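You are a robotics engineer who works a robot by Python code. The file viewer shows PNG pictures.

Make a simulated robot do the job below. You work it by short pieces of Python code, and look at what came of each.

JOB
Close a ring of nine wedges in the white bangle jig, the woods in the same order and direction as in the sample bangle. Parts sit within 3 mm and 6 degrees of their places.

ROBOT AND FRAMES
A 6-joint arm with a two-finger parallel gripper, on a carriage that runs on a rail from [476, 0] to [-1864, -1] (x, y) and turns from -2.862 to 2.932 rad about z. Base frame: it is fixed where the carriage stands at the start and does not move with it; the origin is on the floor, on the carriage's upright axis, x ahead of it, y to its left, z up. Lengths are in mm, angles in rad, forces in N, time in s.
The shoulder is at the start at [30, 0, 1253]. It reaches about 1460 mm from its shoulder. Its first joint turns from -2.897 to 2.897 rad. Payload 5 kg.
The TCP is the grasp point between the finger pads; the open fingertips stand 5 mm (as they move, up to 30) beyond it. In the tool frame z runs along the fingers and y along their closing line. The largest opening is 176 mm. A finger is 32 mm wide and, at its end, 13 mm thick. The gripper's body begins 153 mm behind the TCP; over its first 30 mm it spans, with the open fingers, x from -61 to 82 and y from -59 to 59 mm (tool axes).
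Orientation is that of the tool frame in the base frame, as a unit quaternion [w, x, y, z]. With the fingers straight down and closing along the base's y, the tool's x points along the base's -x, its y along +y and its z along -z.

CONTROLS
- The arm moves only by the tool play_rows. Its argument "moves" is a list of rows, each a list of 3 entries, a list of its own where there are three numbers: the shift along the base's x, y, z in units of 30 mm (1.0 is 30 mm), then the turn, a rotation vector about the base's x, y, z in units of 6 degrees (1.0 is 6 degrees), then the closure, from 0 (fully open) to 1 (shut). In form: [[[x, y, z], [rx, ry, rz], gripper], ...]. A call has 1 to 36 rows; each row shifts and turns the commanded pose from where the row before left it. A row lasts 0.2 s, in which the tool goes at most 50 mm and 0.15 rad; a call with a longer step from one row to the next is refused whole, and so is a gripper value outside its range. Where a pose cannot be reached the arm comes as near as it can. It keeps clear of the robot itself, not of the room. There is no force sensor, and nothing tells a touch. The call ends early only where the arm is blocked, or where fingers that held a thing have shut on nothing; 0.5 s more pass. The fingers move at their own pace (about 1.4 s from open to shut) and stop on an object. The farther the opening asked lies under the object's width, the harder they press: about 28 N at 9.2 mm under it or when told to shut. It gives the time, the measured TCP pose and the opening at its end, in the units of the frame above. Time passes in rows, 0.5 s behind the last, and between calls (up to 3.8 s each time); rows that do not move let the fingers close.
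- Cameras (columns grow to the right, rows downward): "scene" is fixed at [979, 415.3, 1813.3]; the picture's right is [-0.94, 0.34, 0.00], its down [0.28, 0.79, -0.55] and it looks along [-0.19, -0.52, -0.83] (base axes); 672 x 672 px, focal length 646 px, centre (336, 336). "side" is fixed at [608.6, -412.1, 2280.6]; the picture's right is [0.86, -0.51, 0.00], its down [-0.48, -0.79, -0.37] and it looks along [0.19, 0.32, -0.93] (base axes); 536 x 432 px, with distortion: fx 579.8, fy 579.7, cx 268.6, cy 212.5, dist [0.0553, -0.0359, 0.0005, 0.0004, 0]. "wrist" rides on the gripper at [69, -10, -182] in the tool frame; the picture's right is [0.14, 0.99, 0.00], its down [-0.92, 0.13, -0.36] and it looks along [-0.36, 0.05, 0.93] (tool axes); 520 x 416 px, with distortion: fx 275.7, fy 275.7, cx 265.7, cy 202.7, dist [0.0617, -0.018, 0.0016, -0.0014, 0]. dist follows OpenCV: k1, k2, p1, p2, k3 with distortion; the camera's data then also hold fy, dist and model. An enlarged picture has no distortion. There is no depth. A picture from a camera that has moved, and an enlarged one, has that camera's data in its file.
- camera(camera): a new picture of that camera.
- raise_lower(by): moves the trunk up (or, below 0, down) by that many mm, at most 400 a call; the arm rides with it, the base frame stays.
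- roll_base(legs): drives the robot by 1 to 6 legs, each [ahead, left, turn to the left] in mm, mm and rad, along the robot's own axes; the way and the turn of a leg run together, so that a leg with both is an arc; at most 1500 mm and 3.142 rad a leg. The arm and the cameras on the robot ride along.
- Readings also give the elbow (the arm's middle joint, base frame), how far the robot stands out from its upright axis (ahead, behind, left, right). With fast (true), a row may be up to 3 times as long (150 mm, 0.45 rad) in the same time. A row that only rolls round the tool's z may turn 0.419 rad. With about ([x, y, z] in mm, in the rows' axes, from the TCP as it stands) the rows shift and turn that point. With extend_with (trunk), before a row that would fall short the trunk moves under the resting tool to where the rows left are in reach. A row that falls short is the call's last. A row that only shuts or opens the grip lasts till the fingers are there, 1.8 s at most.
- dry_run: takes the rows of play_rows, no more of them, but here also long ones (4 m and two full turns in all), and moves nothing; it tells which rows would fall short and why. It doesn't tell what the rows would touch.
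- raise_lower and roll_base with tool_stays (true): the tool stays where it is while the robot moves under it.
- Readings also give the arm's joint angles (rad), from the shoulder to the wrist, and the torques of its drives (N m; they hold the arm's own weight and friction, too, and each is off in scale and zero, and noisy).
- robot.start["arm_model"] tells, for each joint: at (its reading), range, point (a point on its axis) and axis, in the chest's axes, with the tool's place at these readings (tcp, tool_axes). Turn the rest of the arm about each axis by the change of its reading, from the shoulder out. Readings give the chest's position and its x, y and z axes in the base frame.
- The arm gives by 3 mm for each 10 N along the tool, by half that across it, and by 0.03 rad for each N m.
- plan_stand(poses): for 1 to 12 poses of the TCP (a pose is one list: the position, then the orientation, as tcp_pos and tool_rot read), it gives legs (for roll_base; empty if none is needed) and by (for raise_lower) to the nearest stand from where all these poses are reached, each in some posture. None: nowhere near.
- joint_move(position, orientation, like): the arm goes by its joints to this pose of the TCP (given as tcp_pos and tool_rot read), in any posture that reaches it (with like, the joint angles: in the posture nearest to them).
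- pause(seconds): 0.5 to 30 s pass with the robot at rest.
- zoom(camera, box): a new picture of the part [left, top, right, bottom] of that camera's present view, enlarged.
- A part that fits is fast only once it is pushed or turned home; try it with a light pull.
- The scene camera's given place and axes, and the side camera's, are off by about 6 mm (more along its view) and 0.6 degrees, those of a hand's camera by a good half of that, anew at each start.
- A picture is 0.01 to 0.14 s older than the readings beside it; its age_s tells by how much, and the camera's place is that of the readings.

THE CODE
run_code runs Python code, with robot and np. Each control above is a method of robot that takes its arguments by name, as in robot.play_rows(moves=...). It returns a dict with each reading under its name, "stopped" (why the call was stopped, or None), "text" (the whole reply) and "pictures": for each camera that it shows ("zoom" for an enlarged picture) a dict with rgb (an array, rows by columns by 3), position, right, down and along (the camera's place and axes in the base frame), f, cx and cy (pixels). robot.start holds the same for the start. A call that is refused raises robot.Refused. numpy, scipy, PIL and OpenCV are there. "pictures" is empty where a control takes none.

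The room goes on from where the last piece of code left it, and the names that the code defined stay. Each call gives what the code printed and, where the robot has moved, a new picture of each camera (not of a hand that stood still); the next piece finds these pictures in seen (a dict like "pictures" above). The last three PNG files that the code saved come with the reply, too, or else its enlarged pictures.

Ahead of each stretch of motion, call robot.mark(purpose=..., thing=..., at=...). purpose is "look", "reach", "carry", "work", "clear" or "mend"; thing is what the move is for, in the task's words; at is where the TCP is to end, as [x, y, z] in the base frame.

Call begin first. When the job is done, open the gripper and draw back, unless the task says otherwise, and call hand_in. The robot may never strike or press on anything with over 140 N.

Request:
begin()

```text
The code runs in /workdir/runs/start0.
t: 0.0
tcp_pos: [515.7, -439.0, 1170.2]
tool_rot: [0.0, 0.0, 1.0, 0.0]
grip_width: 176.0
joint angles: [0.735, 0.426, 0.0, 1.993, 0.0, 0.723, -0.735]
joint torques: [7.04, -46.31, 0.42, -16.24, 0.16, 0.26, 0.21]
elbow: [260.6, -207.8, 1821.8]
trunk travel left (down, up): [-220.0, 130.0]
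robot x, y, heading: [1.3, -1.2, 0.002]
stands out: [706.0, 2094.0, 354.0, 559.0]
chest position: [-0.3, -0.7, 1251.9]
chest axes: [[1.0, 0.0, 0.0], [0.0, 1.0, 0.0], [0.0, 0.0, 1.0]]
at 0 s; pictures: scene, wrist, side
```

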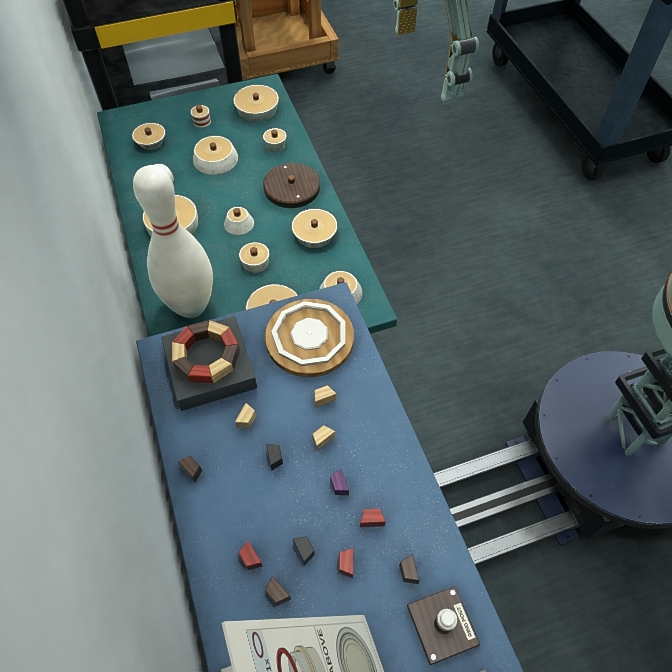

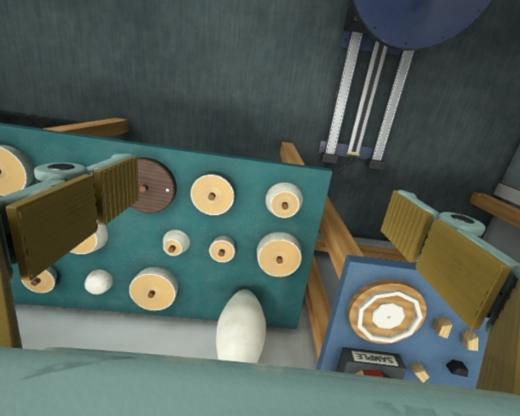

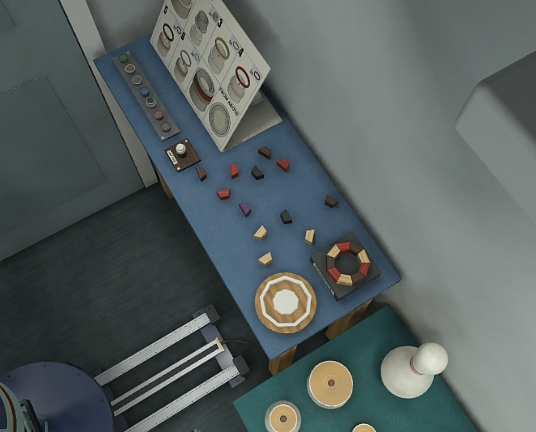

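```python
import numpy as np
from PIL import Image
print(robot.start.keys())
print(robot.start['text'])
print(robot.start['arm_model'])
for k,p in robot.start['pictures'].items():
    print(k,{a:b for a,b in p.items() if a!='rgb'})
z1=robot.zoom(camera='scene',box=[150,305,262,417])
z2=robot.zoom(camera='scene',box=[255,280,367,392])
z3=robot.zoom(camera='side',box=[305,225,395,297])
for i,z in enumerate([z1,z2,z3]):
    p=z['pictures']['zoom']
    print({a:b for a,b in p.items() if a!='rgb'},p['rgb'].shape)
    Image.fromarray(p['rgb']).save(f'z{i}.png')
```

```text
dict_keys(['stopped', 'text', 't', 'tcp_pos', 'tool_rot', 'grip_width', 'joint angles', 'joint torques', 'elbow', 'trunk travel left (down, up)', 'robot x, y, heading', 'stands out', 'chest position', 'chest axes', 'pictures', 'arm_model'])
t: 0.0
tcp_pos: [515.7, -439.0, 1170.2]
tool_rot: [0.0, 0.0, 1.0, 0.0]
grip_width: 176.0
joint angles: [0.735, 0.426, 0.0, 1.993, 0.0, 0.723, -0.735]
joint torques: [7.04, -46.31, 0.42, -16.24, 0.16, 0.26, 0.21]
elbow: [260.6, -207.8, 1821.8]
trunk travel left (down, up): [-220.0, 130.0]
robot x, y, heading: [1.3, -1.2, 0.002]
stands out: [706.0, 2094.0, 354.0, 559.0]
chest position: [-0.3, -0.7, 1251.9]
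chest axes: [[1.0, 0.0, 0.0], [0.0, 1.0, 0.0], [0.0, 0.0, 1.0]]
{'at': [0.73548, 0.42656, 0.0, 1.99282, -0.00017, 0.72222, -0.73548], 'range': [[-2.86234, 2.86234], [-1.46608, 2.05949], [0.0, 0.0], [0.03491, 2.56563], [-2.86234, 2.86234], [-2.00713, 2.00713], [-3.00197, 3.00197]], 'point': [[30.0, 0.0, -178.0], [30.0, 0.0, 0.0], [89.8, -54.1, 177.4], [259.7, -207.8, 572.8], [358.5, -297.3, 489.6], [515.3, -439.1, 249.5], [515.3, -439.2, 179.5]], 'axis': [[0.0, 0.0, -1.0], [0.671, 0.7415, 0.0], [0.0, 0.0, 0.0], [0.671, 0.7415, 0.0], [0.4901, -0.4435, -0.7504], [0.6709, 0.7416, -0.0001], [-0.0001, -0.0001, -1.0]], 'slides': [False, False, False, False, False, False, False], 'tcp': [515.3, -439.2, -83.5], 'tool_axes': [[-1.0, -0.0001, 0.0001], [-0.0001, 1.0, -0.0001], [-0.0001, -0.0001, -1.0]]}
scene {'position': array([ 979. ,  415.3, 1813.3]), 'right': array([-0.9417,  0.3363,  0.    ]), 'down': array([ 0.2806,  0.7856, -0.5514]), 'along': array([-0.1855, -0.5193, -0.8342]), 'f': 646.2, 'cx': 336.0, 'cy': 336.0, 'age_s': 0.117}
wrist {'position': array([ 447.8, -448.7, 1352.9]), 'right': array([-1.386e-01,  9.904e-01,  6.000e-04]), 'down': array([0.9229, 0.1289, 0.3628]), 'along': array([ 0.3592,  0.0508, -0.9319]), 'f': 275.7, 'cx': 265.7, 'cy': 202.7, 'fy': 275.7, 'dist': array([ 0.0617, -0.018 ,  0.0016, -0.0014,  0.    ]), 'model': 'radial', 'age_s': 0.117}
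side {'position': array([ 608.6, -412.1, 2280.6]), 'right': array([ 0.8575, -0.5145,  0.    ]), 'down': array([-0.477 , -0.7949, -0.3749]), 'along': array([ 0.1929,  0.3214, -0.9271]), 'f': 579.8, 'cx': 268.6, 'cy': 212.5, 'fy': 579.7, 'dist': array([ 0.0553, -0.0359,  0.0005,  0.0004,  0.    ]), 'model': 'radial', 'age_s': 0.099}
{'position': array([ 979. ,  415.3, 1813.3]), 'right': array([-0.9417,  0.3363,  0.    ]), 'down': array([ 0.2806,  0.7856, -0.5514]), 'along': array([-0.1855, -0.5193, -0.8342]), 'f': 3877.2, 'cx': 1116.0, 'cy': 186.0, 'age_s': 0.117} (672, 672, 3)
{'position': array([ 979. ,  415.3, 1813.3]), 'right': array([-0.9417,  0.3363,  0.    ]), 'down': array([ 0.2806,  0.7856, -0.5514]), 'along': array([-0.1855, -0.5193, -0.8342]), 'f': 3877.2, 'cx': 486.0, 'cy': 336.0, 'age_s': 0.117} (672, 672, 3)
{'position': array([ 608.6, -412.1, 2280.6]), 'right': array([ 0.8575, -0.5145,  0.    ]), 'down': array([-0.477 , -0.7949, -0.3749]), 'along': array([ 0.1929,  0.3214, -0.9271]), 'f': 3463.6, 'cx': -217.0, 'cy': -72.4, 'age_s': 0.099} (434, 536, 3)
at 0 s; pictures: z0.png, z1.png, z2.png
```

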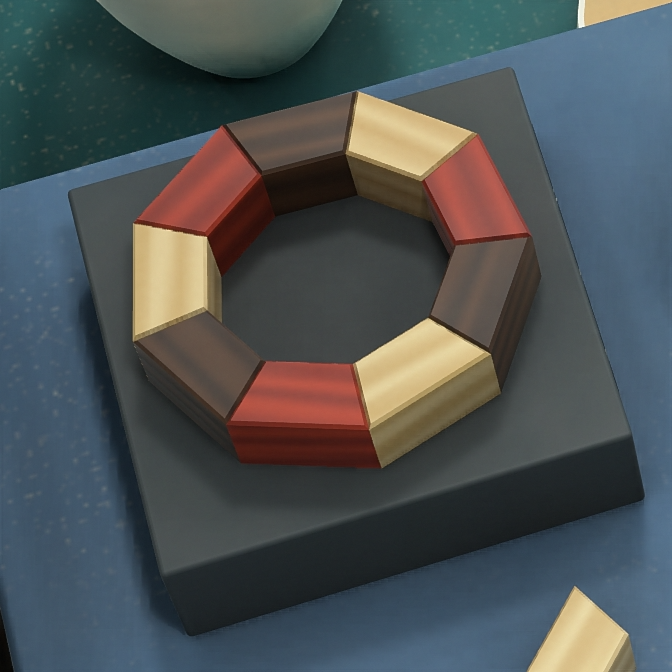

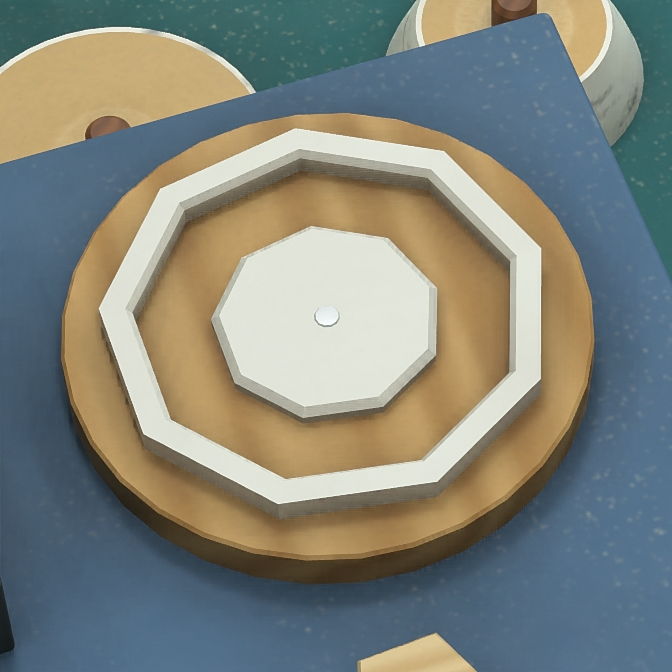

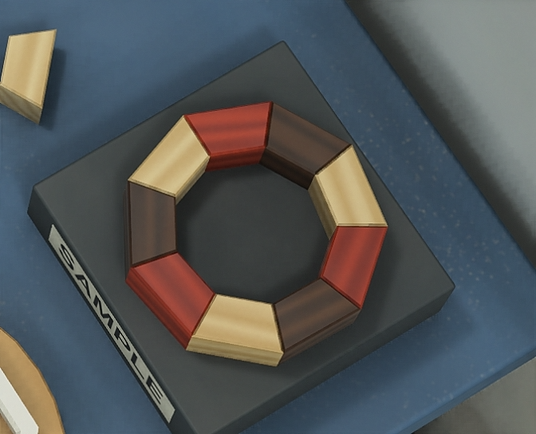

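```python
def Z(cam,box,name=None):
    z=robot.zoom(camera=cam,box=list(box))['pictures']['zoom']
    if name: Image.fromarray(z['rgb']).save(name)
    return z
a=Z('scene',[165,370,435,640],'z0.png')
b=Z('side',[165,130,355,283],'z1.png')
c=Z('side',[90,0,300,170],'z2.png')
```

```text
at 0 s; pictures: z0.png, z1.png, z2.png
```

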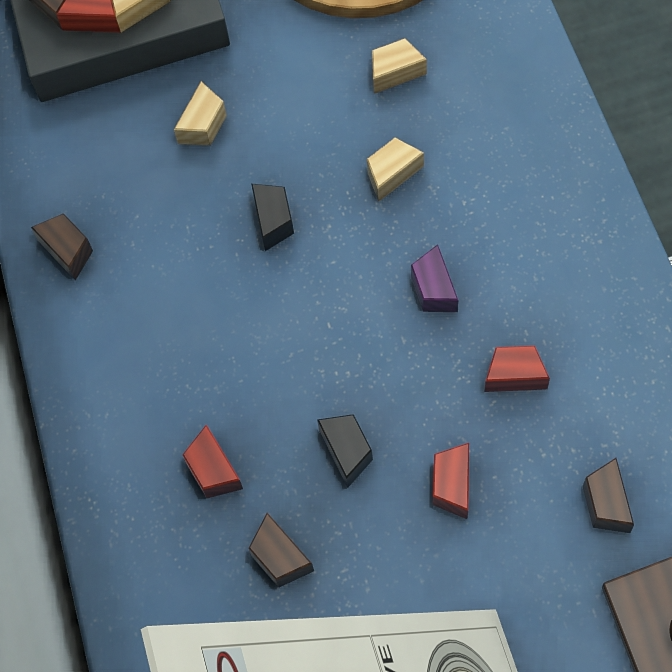

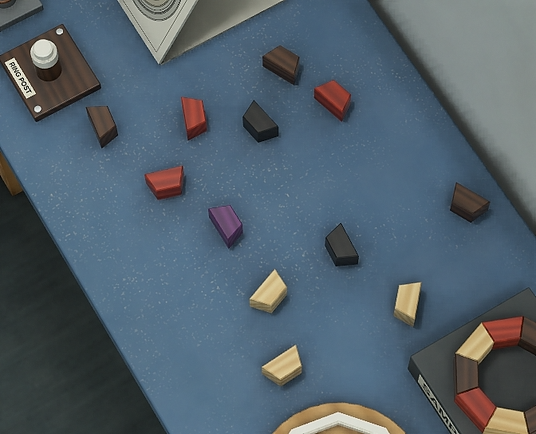

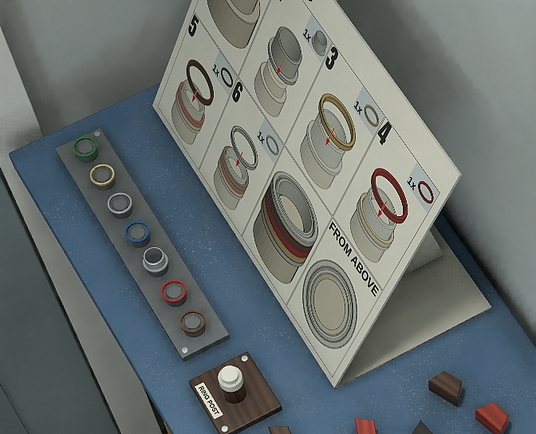

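```python
import cv2, pickle
from scipy.spatial.transform import Rotation as Rot
from scipy.optimize import least_squares
def camR(p): return np.array([p['right'],p['down'],p['along']],float)
def ray(p,uv):
    uv=np.atleast_2d(np.array(uv,float))
    if 'dist' in p:
        K=np.array([[p['f'],0,p['cx']],[0,p['fy'],p['cy']],[0,0,1]])
        n=cv2.undistortPoints(uv[:,None,:],K,np.array(p['dist']))[:,0,:]
    else:
        n=(uv-[p['cx'],p['cy']])/p['f']
    d=np.c_[n,np.ones(len(n))]@camR(p)
    return d/np.linalg.norm(d,axis=1)[:,None]
def onz(p,uv,z):
    d=ray(p,uv);o=np.array(p['position'])
    return o+d*((z-o[2])/d[:,2])[:,None]
def proj(p,X):
    X=np.atleast_2d(np.array(X,float))
    c=(X-p['position'])@camR(p).T
    n=c[:,:2]/c[:,2:]
    if 'dist' in p:
        k1,k2,p1,p2,k3=p['dist'];x,y=n.T;r2=x*x+y*y;g=1+k1*r2+k2*r2*r2+k3*r2**3
        n=np.c_[x*g+2*p1*x*y+p2*(r2+2*x*x),y*g+p1*(r2+2*y*y)+2*p2*x*y]
        return n*[p['f'],p['fy']]+[p['cx'],p['cy']]
    return n*p['f']+[p['cx'],p['cy']]
def tri(obs):
    A=np.zeros((3,3));b=np.zeros(3);L=[]
    for p,uv in obs:
        d=ray(p,uv)[0];M=np.eye(3)-np.outer(d,d);A+=M;b+=M@p['position'];L.append((M,p['position']))
    X=np.linalg.solve(A,b)
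    return X,[np.linalg.norm(M@(X-o)) for M,o in L]
sj=Z('scene',[255,280,367,392])
dj=Z('side',[242,267,331,339],'z0.png')
ss=z1['pictures']['zoom'];ds=z3['pictures']['zoom']
wj=Z('wrist',[343,279,430,348],'z1.png')
print({a:b for a,b in dj.items() if a!='rgb'},dj['rgb'].shape)
print({a:b for a,b in wj.items() if a!='rgb'},wj['rgb'].shape)
g=Z('scene',[385,0,497,112],'z2.png')
```

```text
{'position': array([ 608.6, -412.1, 2280.6]), 'right': array([ 0.8575, -0.5145,  0.    ]), 'down': array([-0.477 , -0.7949, -0.3749]), 'along': array([ 0.1929,  0.3214, -0.9271]), 'f': 3498.2, 'cx': 160.1, 'cy': -328.2, 'age_s': 0.099} (434, 536, 3)
{'position': array([ 447.8, -448.7, 1352.9]), 'right': array([-1.386e-01,  9.904e-01,  6.000e-04]), 'down': array([0.9229, 0.1289, 0.3628]), 'along': array([ 0.3592,  0.0508, -0.9319]), 'f': 1685.9, 'cx': -464.6, 'cy': -454.5, 'age_s': 0.117} (417, 520, 3)
at 0 s; pictures: z0.png, z1.png, z2.png
```

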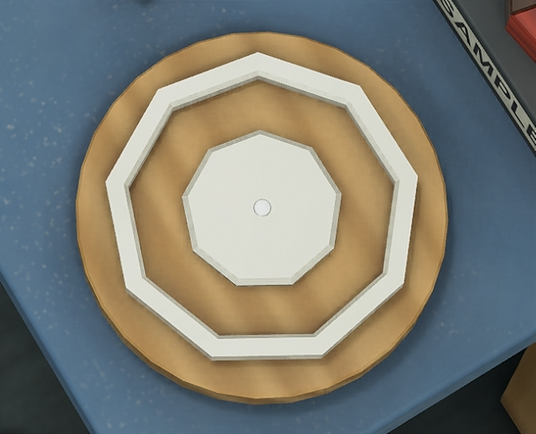

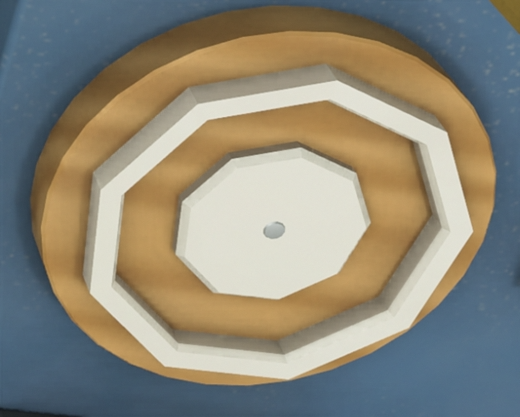

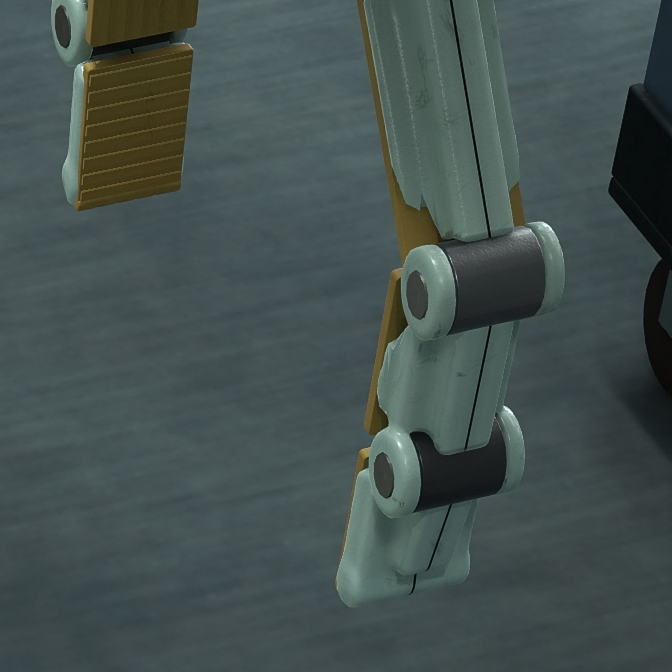

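```python
np.set_printoptions(precision=2,suppress=True,linewidth=160)
print(tri([(sj,(326.5,315.5)),(dj,(262,207))]))
print(tri([(sj,(326.5,315.5)),(wj,(274,230))]))
print(tri([(dj,(262,207)),(wj,(274,230))]))
C,_=tri([(sj,(326.5,315.5)),(dj,(262,207)),(wj,(274,230))]);print(C,_)
so=[(297,128),(445,151),(541,247),(540.5,379),(439,482),(279,504),(143,434),(99,309),(161,189)]
do=[(258,52),(360,86),(418,177),(404,286),(324,358),(213,357),(126,285),(106,181),(158,89)]
for p,o in((sj,so),(dj,do)):
    P=onz(p,o,C[2]);c=P.mean(0);print(c,np.linalg.norm(P-c,axis=1),np.degrees(np.arctan2(*(P-c)[:,1::-1].T)))
sso=[(358,92),(477,133),(531,236),(492,354),(369,427),(229,422),(134,341),(134,224),(224,125)]
ssi=[(346,152),(424,180),(455,244),(431,318),(355,364),(263,362),(209,310),(208,236),(261,175)]
dso=[(271,102),(351,146),(387,226),(361,307),(282,352),(188,348),(127,270),(128,181),(185,115)]
print(tri([(ss,np.mean(sso,0)),(ds,np.mean(dso,0))]))
h=tri([(ss,np.mean(sso,0)),(ds,np.mean(dso,0))])[0][2]
for p,o in((ss,sso),(ss,ssi),(ds,dso)):
    P=onz(p,o,h);c=P.mean(0);print(c,np.linalg.norm(P-c,axis=1),np.degrees(np.arctan2(*(P-c)[:,1::-1].T)))
```

```text
(array([ 814.36, -158.98,  921.  ]), [np.float64(6.008872669996627), np.float64(6.0088726699965)])
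(array([ 818.34, -156.77,  924.65]), [np.float64(3.040217876908482), np.float64(3.0402178769085526)])
(array([ 807.63, -160.12,  932.94]), [np.float64(1.1989435589616535), np.float64(1.1989435589616586)])
[ 814.43 -157.56  924.72] [np.float64(6.278650891299773), np.float64(6.194402928917946), np.float64(1.6851437112225438)]
[ 819.82 -160.51  924.72] [63.4  63.28 62.88 62.82 63.52 63.26 63.27 63.01 63.11] [-100.55 -140.21 -179.81  139.38   99.76   59.88   19.75  -20.12  -60.45]
[ 808.59 -157.62  924.72] [62.88 62.67 62.51 63.13 63.87 62.5  62.16 62.7  63.06] [  60.21   20.25  -20.03  -60.91  -99.88 -139.64  179.07  139.63  100.  ]
(array([ 984.59, -161.73,  957.45]), [np.float64(6.417749437738172), np.float64(6.41774943773788)])
[ 990.36 -165.2   957.45] [53.23 53.27 52.98 53.88 53.05 52.87 53.4  53.32 53.47] [-111.96 -151.23  168.12  127.88   88.03   48.52    8.28  -31.46  -72.18]
[ 990.3  -165.16  957.45] [33.77 33.57 33.05 33.85 33.57 33.97 33.04 33.11 33.58] [-111.31 -152.    168.5   128.14   88.53   47.44    8.54  -32.18  -71.49]
[ 978.43 -159.81  957.45] [53.31 53.06 53.25 52.55 52.08 57.17 54.03 52.72 53.18] [  48.43    8.48  -30.74  -70.02 -111.41 -150.5   168.45  127.94   87.26]
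at 0 s; pictures: none, as the robot has not moved
```

```python
Wpx={'M1':((325,395),(265,259)),'M2':((323,436),(260,233)),'M3':((245,415),(310,236)),
'R1':((372,518),(224,194)),'R2':((346,562),(234,171)),'R3':((250,555),(283,165)),
'B1':((190,468),(331,201)),'B2':((277,591),(264,153)),'B3':((409,569),(201,174)),
'K1':((274,456),(286,216)),'K2':((303,550),(257,173)),'P':((339,482),(245,209))}
ZS={};ZD={}
for k,(s,d) in Wpx.items():
    ZS[k]=Z('scene',[s[0]-56,s[1]-56,s[0]+56,s[1]+56])
    ZD[k]=Z('side',[d[0]-45,d[1]-36,d[0]+45,d[1]+36])
def crop(p,r,s=3,c=None):
    im=p['rgb'];h,w=im.shape[:2]
    cx,cy=(w//2,h//2) if c is None else map(int,c)
    return cv2.resize(im[cy-r:cy+r,cx-r:cx+r],None,fx=s,fy=s,interpolation=cv2.INTER_CUBIC)
ks=list(Wpx)[:9]
Image.fromarray(np.vstack([np.hstack([crop(ZS[k],100,2) for k in ks[i*3:i*3+3]]) for i in range(3)])).save('z0.png')
Image.fromarray(np.vstack([np.hstack([crop(ZD[k],66,3) for k in ks[i*3:i*3+3]]) for i in range(3)])).save('z1.png')
```

```text
at 0 s; pictures: z0.png, z1.png
```

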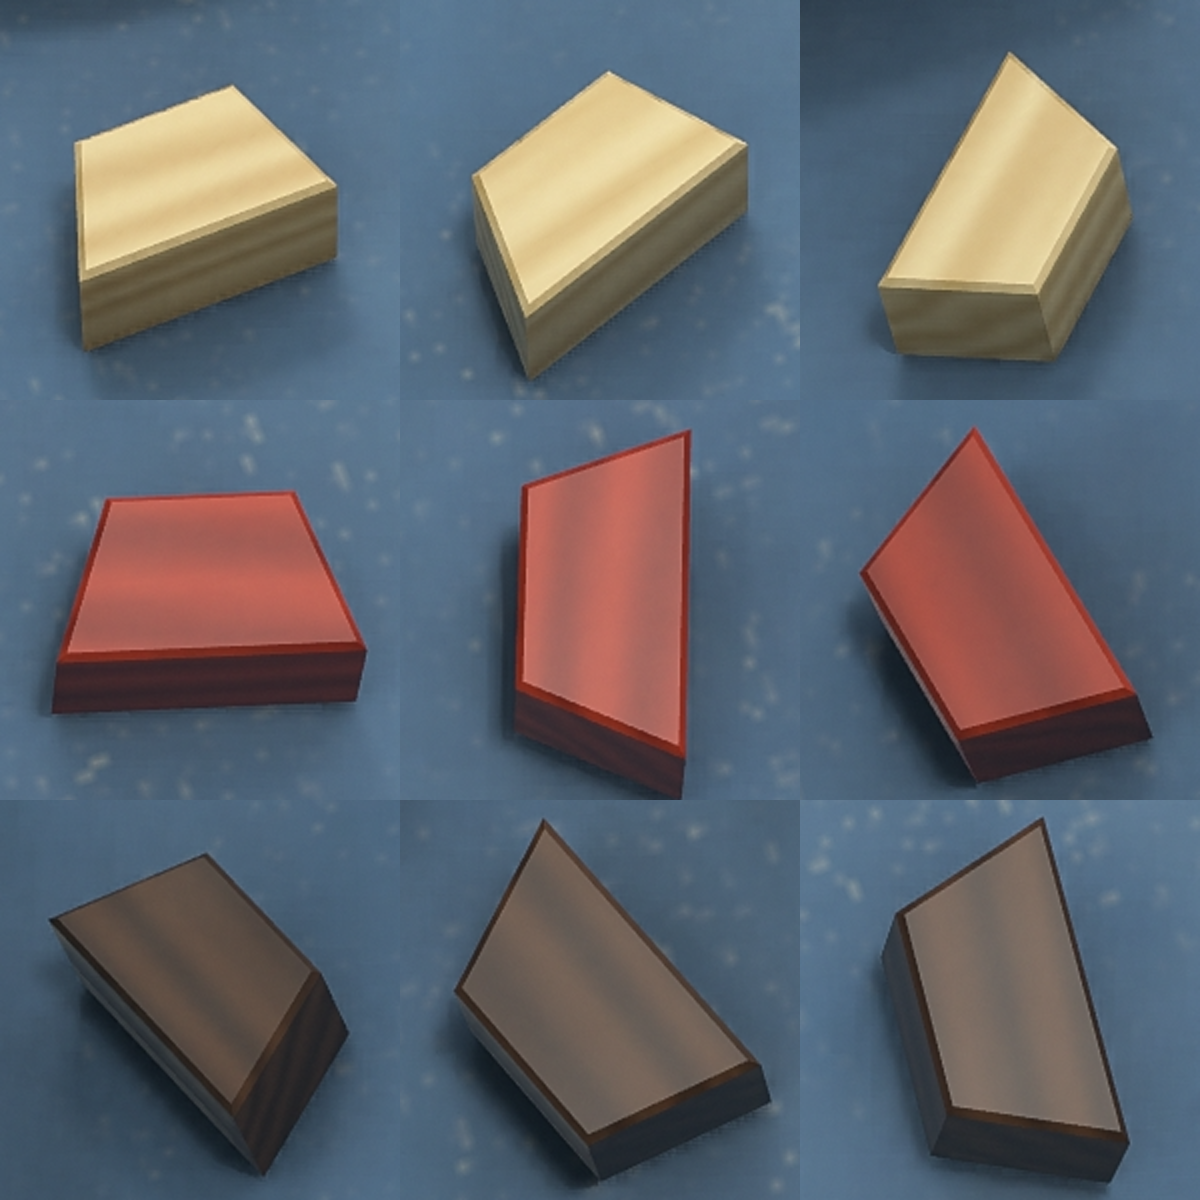

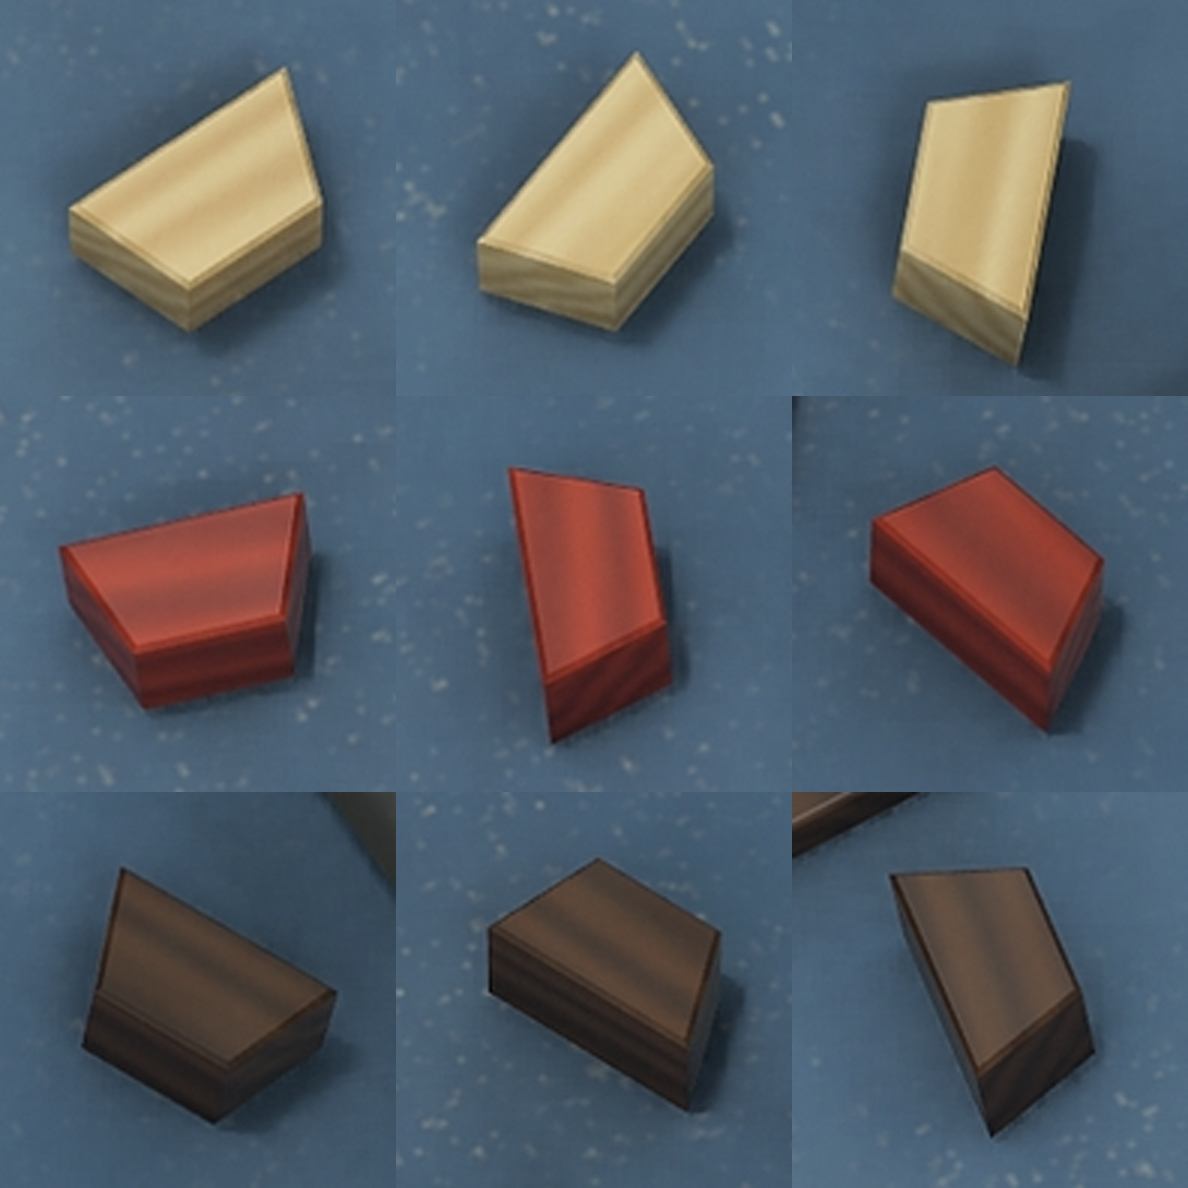

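```python
SP={'M1':([(75,143),(233,85),(337,185),(80,282)],[(85,351),(337,257)]),
'M2':([(472,177),(609,70),(748,145),(527,318)],[(529,379),(747,212)]),
'M3':([(1009,52),(1117,149),(1038,294),(878,287)],[(897,353),(1054,361),(1131,219)]),
'R1':([(106,498),(296,491),(367,650),(58,662)],[(52,713),(356,701)]),
'R2':([(522,486),(692,429),(686,757),(517,690)],[(515,733)]),
'R3':([(975,426),(1137,696),(958,741),(860,573)],[(977,783),(1153,737)]),
'B1':([(49,919),(207,853),(320,974),(233,1116)],[(263,1176),(349,1034)]),
'B2':([(544,818),(760,1066),(587,1144),(454,991)],[(600,1180),(771,1102)]),
'B3':([(1044,817),(1130,1142),(945,1115),(895,914)],[(931,1155),(1112,1182)])}
DP={'M1':([(69,209),(286,66),(323,202),(190,289)],[(71,251),(190,332),(322,246)]),
'M2':([(477,241),(637,51),(714,166),(616,284)],[(479,288),(615,331),(713,214)]),
'M3':([(927,102),(1071,81),(1026,317),(901,251)],[(893,297),(1018,366)]),
'R1':([(59,547),(303,492),(287,622),(135,654)],[(145,709),(294,676),(70,605)]),
'R2':([(509,467),(644,489),(666,625),(546,681)],[(552,743),(672,684)]),
'R3':([(871,521),(996,466),(1104,559),(1051,675)],[(870,581),(1048,733)]),
'B1':([(121,867),(337,992),(229,1070),(94,993)],[(83,1045),(216,1123),(324,1046)]),
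'B2':([(489,930),(599,858),(721,932),(690,1049)],[(490,992),(689,1111)]),
'B3':([(890,874),(1029,867),(1083,994),(977,1075)],[(991,1137),(1095,1053)])}
def unm(pt,i,p,r,s):
    h,w=p['rgb'].shape[:2];c=2*r*s
    return np.array([(pt[0]-(i%3)*c)/s+w//2-r,(pt[1]-(i//3)*c)/s+h//2-r])
for k in ZS: ZS[k]['cam']='scene';ZD[k]['cam']='side'
sj['cam']=ss['cam']=g['cam']='scene';dj['cam']=ds['cam']='side'
def q2R(q): return Rot.from_quat([q[1],q[2],q[3],q[0]]).as_matrix()
POSE={0:(np.array(robot.start['tcp_pos']),q2R(robot.start['tool_rot']))}
wj['cam']='wrist';wj['pose']=0
def cor(p,P):
    # corrected camera
    d=P[p['cam']];R=camR(p);U,_,Vt=np.linalg.svd(R);R=U@Vt
    pos=p['position']+R.T@d[:3];R=Rot.from_rotvec(d[3:]*1e-3).as_matrix()@R
    if p['cam']=='wrist' and 'n%d'%p['pose'] in P:
        e=P['n%d'%p['pose']];pos=pos+e[:3];R=Rot.from_rotvec(e[3:]*1e-3).as_matrix()@R
    q={k:p[k] for k in ('f','cx','cy','fy','dist') if k in p};q.update(position=pos,right=R[0],down=R[1],along=R[2]);return q
def wcorners(pose,dim,z):
    w,Lo,Li,h=dim;c,s=np.cos(np.radians(pose[2])),np.sin(np.radians(pose[2]))
    L=np.array([[w/2,Lo/2],[-w/2,Li/2],[-w/2,-Li/2],[w/2,-Lo/2]])
    xy=L@np.array([[c,s],[-s,c]])+pose[:2]
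    return np.r_[np.c_[xy,np.full(4,z+h)],np.c_[xy,np.full(4,z)]]
def non(c,R,z):
    a=np.radians(c[2]+40*np.arange(9));return np.c_[c[0]+R*np.cos(a),c[1]+R*np.sin(a),np.full(9,z)]
P={'scene':np.zeros(6),'side':np.zeros(6),'wrist':np.zeros(6),'zt':np.array([902.]),'dim':np.array([19.,36.4,23,18]),'jig':np.array([814,-158,20.]),'jo':np.array([63.,924])}
PRI={'scene':(np.zeros(6),np.array([4,4,7,7,7,7.])),'side':(np.zeros(6),np.array([4,4,7,7,7,7.])),'wrist':(np.zeros(6),np.array([2.5,2.5,4,4,4,4.]))}
OBS=[]
def initpose(T):
    e=[np.linalg.norm(T[i]-T[(i+1)%4]) for i in range(4)];i=int(np.argmax(e));c=T.mean(0);m=(T[i]+T[(i+1)%4])/2-c
    return np.array([c[0],c[1],np.degrees(np.arctan2(m[1],m[0]))]),e
for i,k in enumerate(ks):
    ps=[]
    for p,D,r,s in((ZS[k],SP,100,2),(ZD[k],DP,66,3)):
        t=np.array([unm(x,i,p,r,s) for x in D[k][0]]);b=np.array([unm(x,i,p,r,s) for x in D[k][1]])
        pose,e=initpose(onz(p,t,920)[:,:2]);ps.append(pose)
        m=proj(p,wcorners(pose,P['dim'],902))
        idx=[int(np.argmin(np.linalg.norm(m[:4]-x,axis=1))) for x in t]+[4+int(np.argmin(np.linalg.norm(m[4:]-x,axis=1))) for x in b]
        OBS.append((p,(lambda P,k=k,idx=idx:wcorners(P[k],P['dim'],P['zt'][0])[idx]),np.r_[t,b],0.7))
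        print(k,pose,np.array(e),idx)
    P[k]=np.r_[(ps[0][:2]+ps[1][:2])/2,ps[0][2]]
wo=[(197,103),(335,81),(446,131),(473,231),(411,326),(289,379),(167,366),(90,291),(99,189)]
def nidx(p,o,z,th=20):
    X=onz(p,o,z);c=X.mean(0);return (np.round((np.degrees(np.arctan2(X[:,1]-c[1],X[:,0]-c[0]))-th)/40).astype(int)%9)
for p,o in((sj,so),(dj,do),(wj,wo)):
    idx=nidx(p,o,924);OBS.append((p,(lambda P,idx=idx:non(P['jig'],*P['jo'])[idx]),np.array(o,float),1.))
def solve(P,OBS,keys=None,EOBS=[]):
    keys=keys or list(P);sz=[len(P[k]) for k in keys];x0=np.concatenate([P[k] for k in keys])
    def un(x):
        Q=dict(P);i=0
        for k,n in zip(keys,sz):Q[k]=x[i:i+n];i+=n
        return Q
    def f(x):
        Q=un(x);r=[((proj(cor(p,Q),fn(Q))-uv)/s).ravel() for p,fn,uv,s in OBS]
        r+=[((proj(cor(p,Q),fn(Q))-uv)*n).sum(1)/s for p,fn,uv,n,s in EOBS]
        r=np.concatenate(r);r=np.sign(r)*np.sqrt(8*(np.sqrt(1+r*r/4)-1))
        return np.concatenate([r]+[(Q[k]-PRI[k][0])/PRI[k][1] for k in keys if k in PRI])
    s=least_squares(f,x0,x_scale='jac',diff_step=None);Q=un(s.x)
    sd=un(np.sqrt(np.diag(np.linalg.pinv(s.jac.T@s.jac))))
    return Q,{k:sd[k] for k in keys},np.sqrt(np.mean(s.fun**2))
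P,sd,rms=solve(P,OBS);print(rms)
for k in P:print(k,P[k],sd[k])
```

```text
M1 [834.72 -47.02  92.93] [22.36 20.2  36.16 20.45] [2, 1, 0, 3, 7, 4]
M1 [823.71 -41.78  93.99] [36.2  20.23 22.04 20.17] [0, 3, 2, 1, 4, 5, 6]
M2 [859.62  18.91 110.47] [22.54 20.42 36.09 20.39] [2, 1, 0, 3, 7, 4]
M2 [847.93  23.62 111.13] [35.98 20.32 22.16 20.42] [0, 3, 2, 1, 4, 5, 6]
M3 [959.09 -51.24 -42.59] [20.44 22.21 20.4  36.29] [3, 2, 1, 0, 4, 5, 6]
M3 [947.3  -45.55 -40.93] [20.45 35.61 19.65 22.44] [1, 0, 3, 2, 6, 7]
R1 [833.69 160.65  72.6 ] [22.33 20.24 35.9  20.27] [2, 1, 0, 3, 7, 4]
R1 [820.99 164.32  73.59] [35.89 20.5  22.18 20.28] [0, 3, 2, 1, 5, 6, 4]
R2 [889.48 206.18 159.08] [20.33 35.88 20.07 22.33] [1, 0, 3, 2, 6]
R2 [876.4  210.15 157.36] [20.19 22.4  19.48 35.28] [3, 2, 1, 0, 4, 5]
R3 [1011.68  154.93 -165.46] [36.28 20.29 22.25 20.24] [0, 3, 2, 1, 6, 7]
R3 [ 998.22  159.24 -164.35] [20.55 21.91 20.54 36.28] [3, 2, 1, 0, 7, 4]
B1 [1057.57    0.7    25.44] [20.2  22.26 19.97 35.96] [3, 2, 1, 0, 4, 5]
B1 [1044.74    6.32   26.15] [35.77 19.92 22.18 20.13] [0, 3, 2, 1, 5, 6, 7]
B2 [ 990.09  211.32 -155.79] [36.07 20.12 22.04 20.29] [0, 3, 2, 1, 6, 7]
B2 [ 976.36  215.42 -154.47] [20.26 21.96 20.   35.77] [3, 2, 1, 0, 7, 4]
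B3 [813.56 243.74 172.05] [35.91 20.46 22.09 20.42] [0, 3, 2, 1, 6, 7]
B3 [800.2  247.45 170.99] [20.27 22.31 19.71 35.35] [3, 2, 1, 0, 4, 5]
0.6125210835220273
scene [ 2.29 -0.5  -1.02  7.89  2.52  7.68] [2.98 3.34 4.2  1.58 1.95 2.73]
side [ 1.55 -0.6   0.02 -4.56 -5.85  3.64] [2.7  2.93 4.57 1.69 1.59 2.86]
wrist [-0.12  0.11  0.93 -1.8   6.97 -2.7 ] [2.17 2.23 3.07 2.61 2.71 2.78]
zt [897.31] [4.29]
dim [19.08 36.04 22.25 19.88] [0.1  0.18 0.12 0.17]
jig [ 822.3  -155.41   20.18] [2.4  2.27 0.17]
jo [ 63.22 918.13] [0.3  4.26]
M1 [836.79 -39.91  93.7 ] [2.44 2.44 0.28]
M2 [861.11  25.93 111.01] [2.52 2.6  0.27]
M3 [961.25 -43.25 -42.13] [2.75 2.54 0.27]
R1 [833.87 167.19  73.14] [2.57 2.97 0.26]
R2 [889.4  213.24 159.06] [2.73 3.15 0.27]
R3 [1012.25  162.81 -164.88] [3.   3.09 0.26]
B1 [1059.34    9.26   26.14] [3.07 2.76 0.27]
B2 [ 990.16  219.1  -155.17] [2.99 3.24 0.25]
B3 [812.84 250.23 172.43] [2.62 3.23 0.26]
at 0 s; pictures: none, as the robot has not moved
```

```python
def up(p,s): return cv2.resize(p['rgb'],None,fx=s,fy=s,interpolation=cv2.INTER_CUBIC)
Image.fromarray(up(sj,2)).save('z0.png');Image.fromarray(up(wj,2.5)).save('z1.png');Image.fromarray(up(dj,2.5)).save('z2.png')
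```

```text
at 0 s; pictures: z0.png, z1.png, z2.png
```

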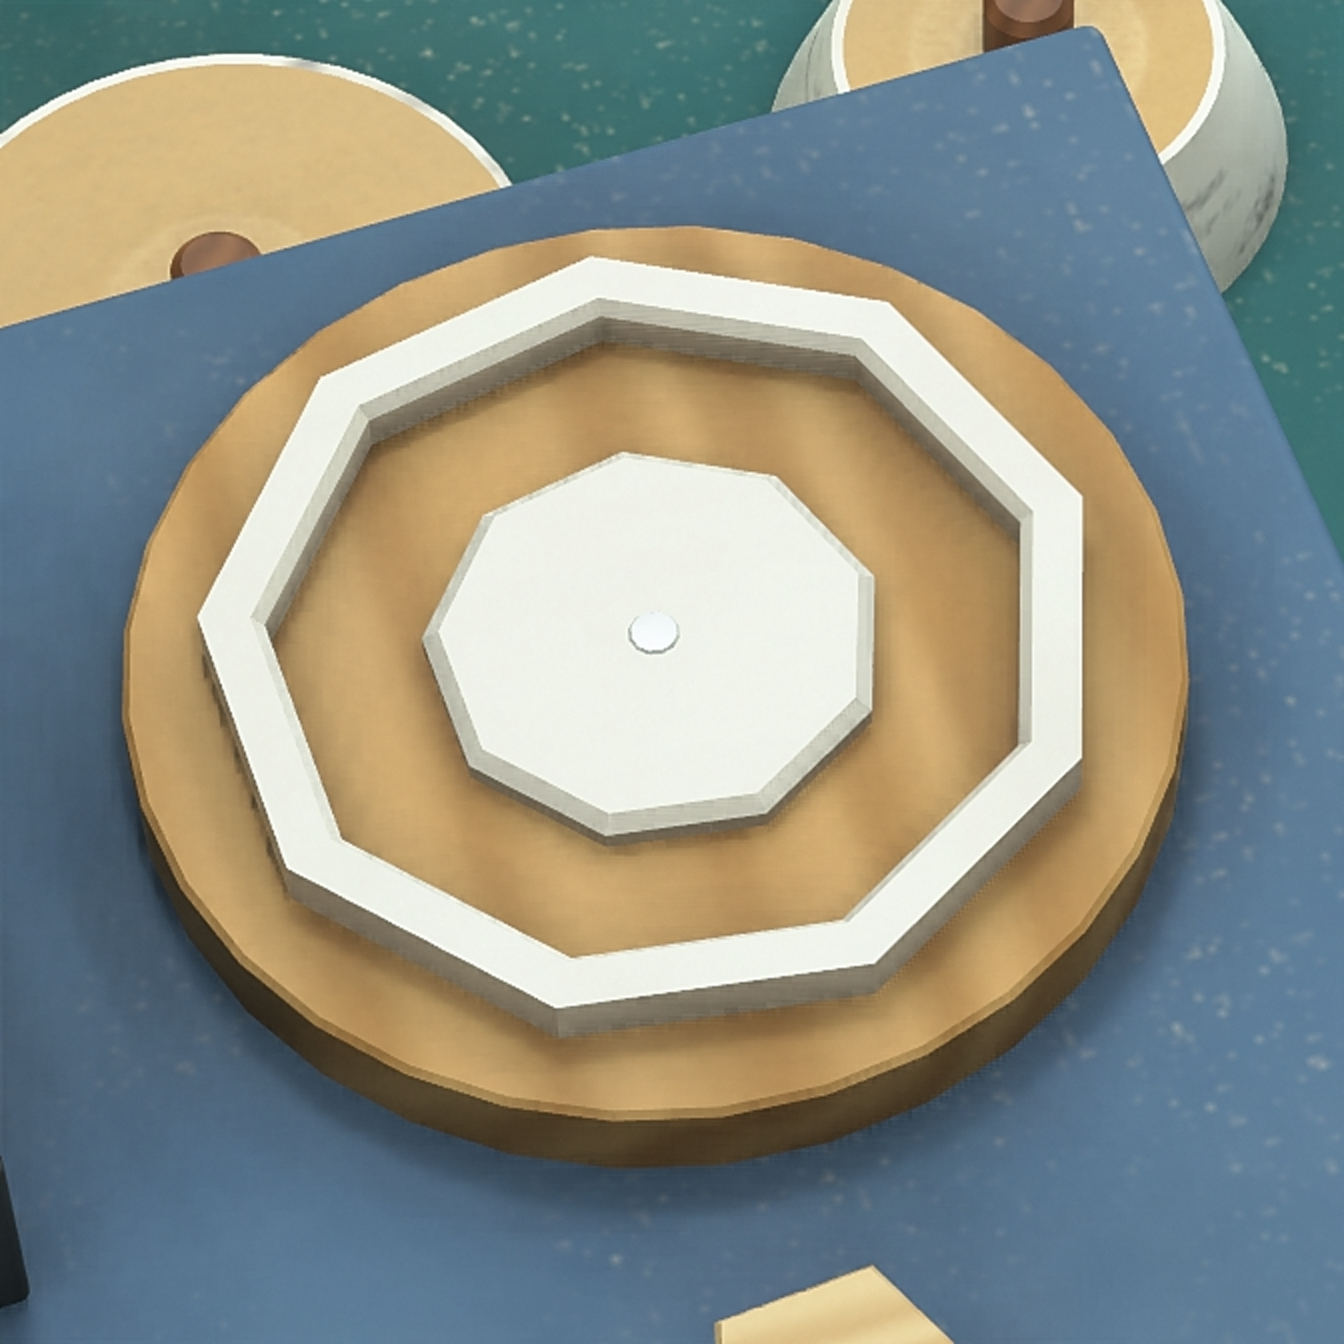

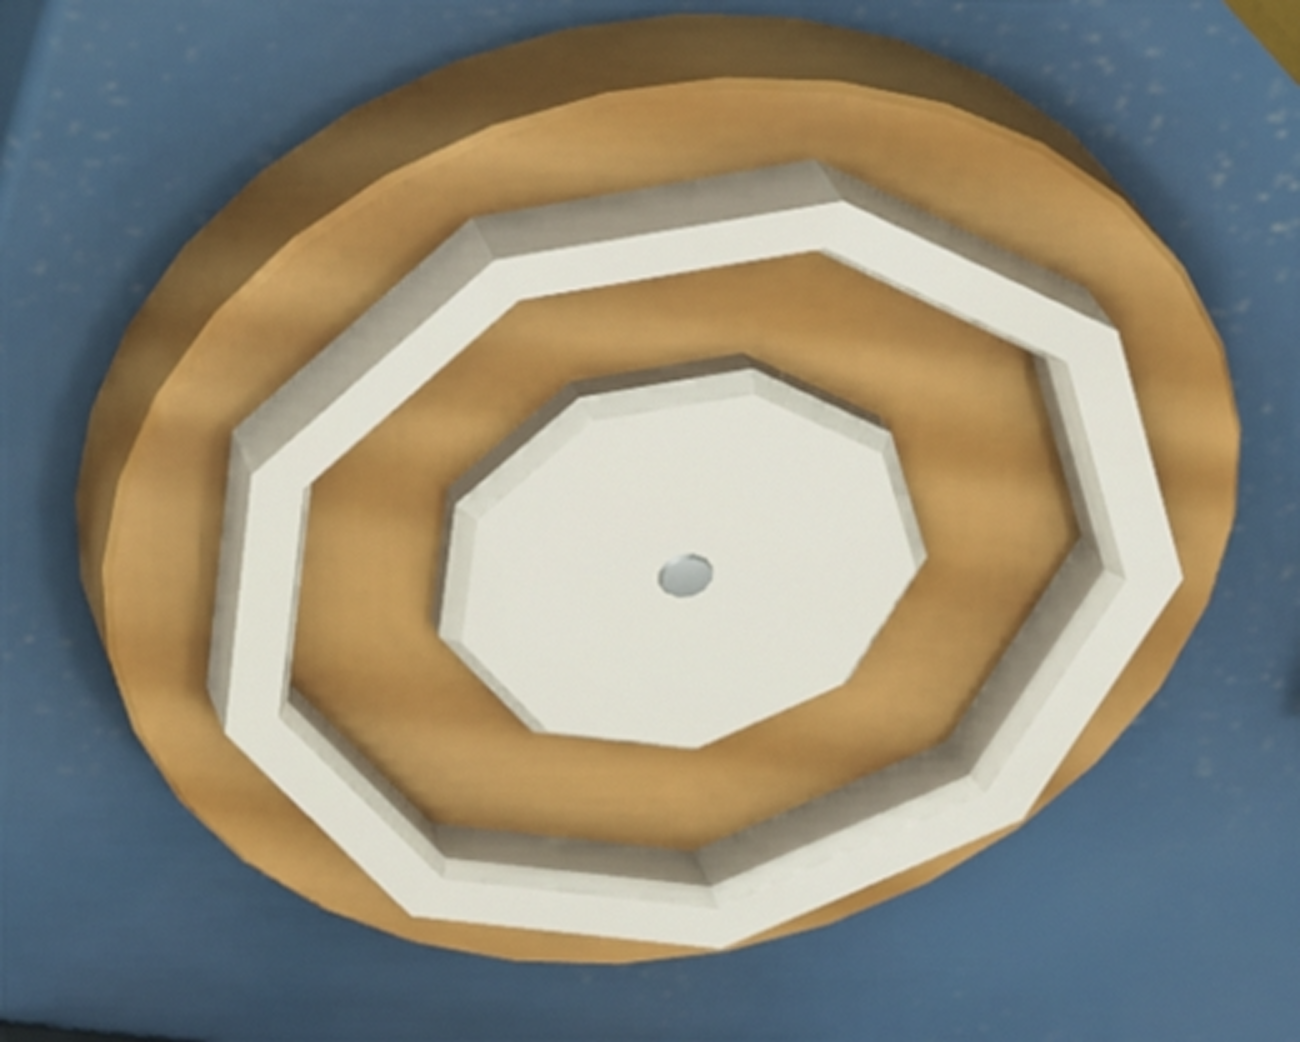

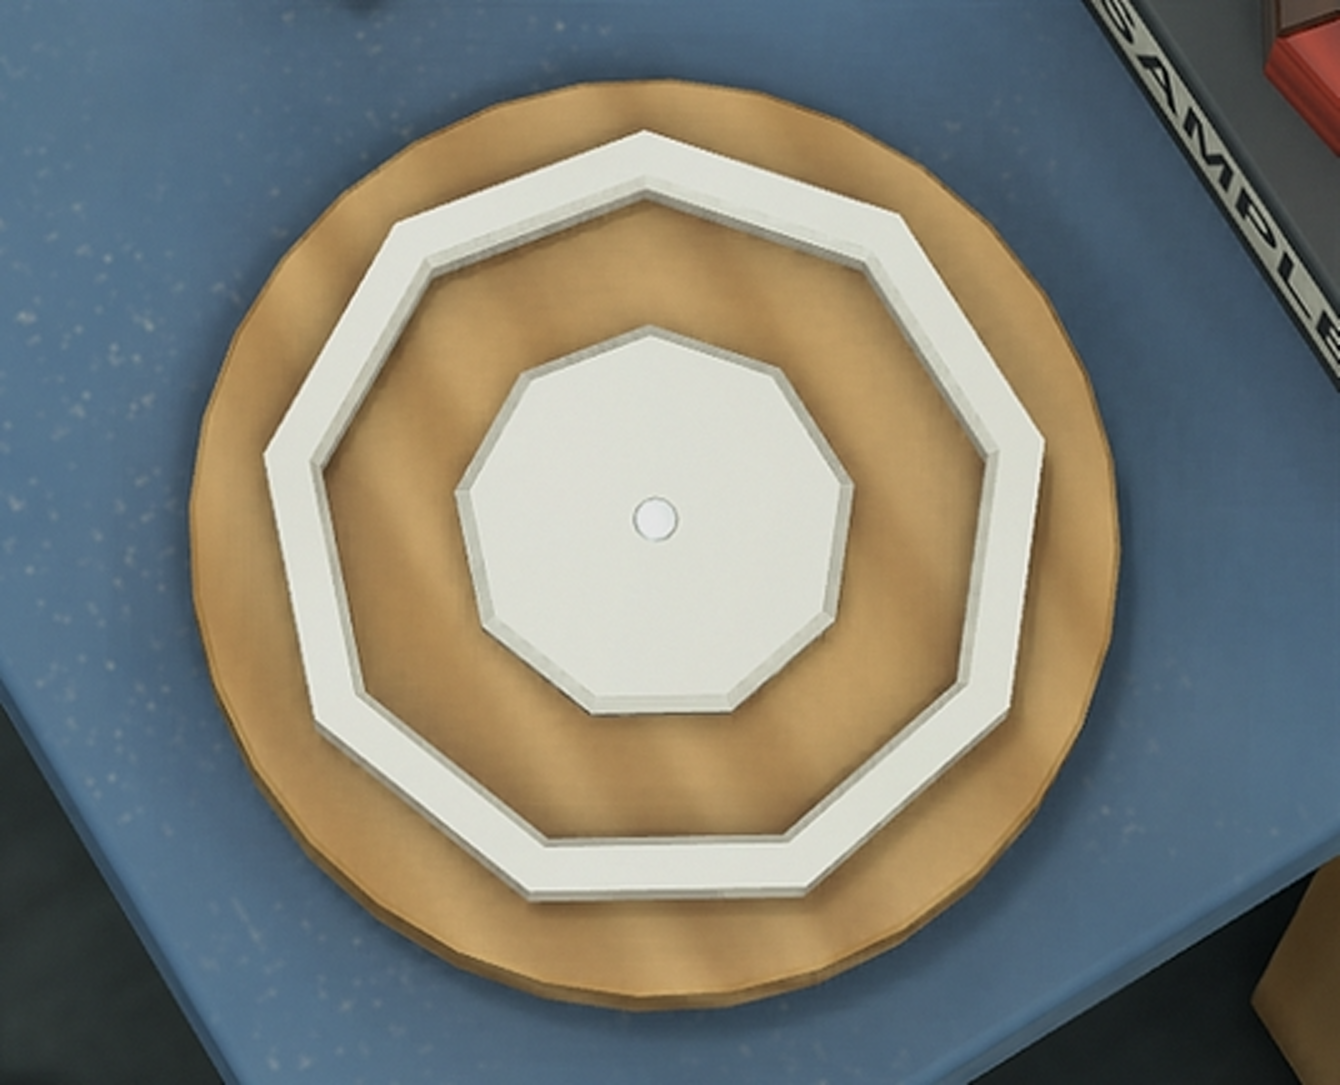

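```python
OBS=OBS[:18]
JP={'jo':[(sj,2,[(592,256),(888,302),(1082,495),(1081,757),(877,962),(558,1008),(286,867),(198,619),(321,378)]),
 (wj,2.5,[(494,262),(843,201),(1118,331),(1183,578),(1025,818),(724,948),(413,915),(224,731),(251,473)]),
 (dj,2.5,[(644,129),(900,214),(1045,440),(1008,707),(806,887),(529,891),(314,716),(264,454),(395,223)])],
'job':[(sj,2,[(559,1037),(877,992),(290,897)]),(wj,2.5,[(472,218),(816,160),(232,431),(208,688)])],
'ji':[(sj,2,[(599,298),(860,338),(1032,510),(1031,741),(850,921),(568,959),(332,836),(252,619),(361,406)]),
 (wj,2.5,[(1064,360),(1124,576),(986,790),(719,907),(446,875),(279,713)]),
 (dj,2.5,[(646,175),(871,251),(999,452),(967,688),(788,843),(543,847),(356,695),(310,463),(425,261)])],
'jc':[(sj,2,[(602,317),(854,355),(1020,522),(265,626),(369,420)]),(wj,2.5,[(1104,571),(970,774),(711,885),(447,857)]),(dj,2.5,[(646,190),(864,263),(432,273),(987,457),(322,468)])],
'jb':[(sj,2,[(603,343),(853,380),(372,444)]),(wj,2.5,[(1081,539),(949,740),(694,851),(434,825)])],
'ct':[(sj,2,[(626,456),(770,478),(862,574),(859,699),(758,793),(610,813),(481,750),(438,635),(493,518)]),(wj,2.5,[(755,394),(590,419),(475,519),(462,633)]),(dj,2.5,[(651,335),(772,377),(840,485),(824,612),(726,694),(596,696),(494,615),(469,490),(530,381)])],
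'cc':[(sj,2,[(423,641),(470,767),(608,836),(767,813),(872,710),(874,577)]),(wj,2.5,[(752,369),(578,398),(455,504),(440,635),(891,433),(927,558)]),(dj,2.5,[(650,324),(780,370),(853,485),(835,622),(732,711),(591,713),(482,626),(455,492),(521,373)])],
'cb':[(sj,2,[(609,847)]),(wj,2.5,[(745,353),(571,382)])]}
P.update(jo=np.array([63.2,918]),ji=np.array([56.]),jc=np.array([54.,916]),zf=np.array([909.]),ct=np.array([30.,914]),cc=np.array([32.,912]))
def jring(P,k):
    R,z={'jo':(P['jo'][0],P['jo'][1]),'job':(P['jo'][0],P['zf'][0]),'ji':(P['ji'][0],P['jo'][1]),'jc':tuple(P['jc']),'jb':(P['jc'][0],P['zf'][0]),'ct':tuple(P['ct']),'cc':tuple(P['cc']),'cb':(P['cc'][0],P['zf'][0])}[k]
    return non(P['jig'],R,z)
for k,L in JP.items():
    for p,s,o in L:
        o=np.array(o)/s;m=proj(cor(p,P),jring(P,k));idx=[int(np.argmin(np.linalg.norm(m-x,axis=1))) for x in o]
        OBS.append((p,(lambda P,k=k,idx=idx:jring(P,k)[idx]),o,0.7))
P,sd,rms=solve(P,OBS);print(rms)
for k in P:print(k,P[k],sd[k])
S0=dict(robot.start['pictures']['scene'],cam='scene');D0=dict(robot.start['pictures']['side'],cam='side')
cS,cD=cor(S0,P),cor(D0,P)
print('pin head',tri([(cS,(154,184)),(cD,(431,358))]))
print('poster top',tri([(cS,(222,622)),(cD,(270,67))]))
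print('poster foot',tri([(cS,(365,615)),(cD,(221,150))]))
print('table',onz(cS,[(136,341),(346,282),(521,670),(197,670)],897))
print('post',tri([(cS,(447,618)),(cD,(180,148))]))
print('finger',onz(cor(g,P),[(78,210),(181,190)],1165))
```

```text
0.6340882859646682
scene [ 2.39 -1.56 -0.85  7.93  2.07  5.55] [2.9  3.21 4.14 1.16 1.72 2.41]
side [ 2.44 -1.69 -0.23 -3.82 -5.25  1.69] [2.46 2.69 4.47 1.44 1.43 2.57]
wrist [ 0.09 -0.32  1.6   0.47  6.48 -1.56] [2.13 2.21 2.92 1.47 1.68 2.53]
zt [898.86] [3.97]
dim [19.06 36.   22.22 19.86] [0.1  0.17 0.12 0.16]
jig [ 821.65 -155.47   20.11] [2.3  2.18 0.16]
jo [ 63.09 919.77] [0.29 3.93]
M1 [836.33 -40.17  93.59] [2.37 2.38 0.26]
M2 [860.74  25.54 110.89] [2.45 2.54 0.26]
M3 [960.62 -43.8  -42.24] [2.68 2.48 0.26]
R1 [833.81 166.71  73.01] [2.51 2.92 0.25]
R2 [889.36 212.59 158.93] [2.68 3.1  0.26]
R3 [1011.96  161.94 -165.01] [2.95 3.05 0.25]
B1 [1058.69    8.44   26.02] [3.   2.71 0.26]
B2 [ 990.    218.22 -155.3 ] [2.94 3.2  0.24]
B3 [812.97 249.69 172.29] [2.57 3.18 0.25]
ji [55.55] [0.26]
jc [ 53.74 917.89] [0.25 3.94]
zf [912.06] [3.95]
ct [ 30.09 916.63] [0.15 3.93]
cc [ 32.28 914.74] [0.16 3.94]
pin head (array([ 997.01, -435.36, 1052.37]), [np.float64(0.2382289631787565), np.float64(0.23822896317863076)])
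poster top (array([1040.34,  282.95, 1169.4 ]), [np.float64(0.5093804028845939), np.float64(0.5093804028846242)])
poster foot (array([889.38, 283.15, 912.9 ]), [np.float64(0.4386983001695204), np.float64(0.4386983001694027)])
table [[1099.36 -248.73  897.  ]
 [ 722.94 -249.93  897.  ]
 [ 723.68  407.23  897.  ]
 [1111.43  271.32  897.  ]]
post (array([795.51, 325.7 , 944.92]), [np.float64(1.0932220433882758), np.float64(1.0932220433883781)])
finger [[ 531.   -530.23 1165.  ]
 [ 499.22 -529.59 1165.  ]]
at 0 s; pictures: none, as the robot has not moved
```

```python
a=Z('wrist',[230,270,360,374],'z0.png');a.update(cam='wrist',pose=0)
b=Z('side',[330,230,470,343],'z1.png');b['cam']='side'
c=Z('side',[130,0,400,217],'z2.png');c['cam']='side'
```

```text
at 0 s; pictures: z0.png, z1.png, z2.png
```

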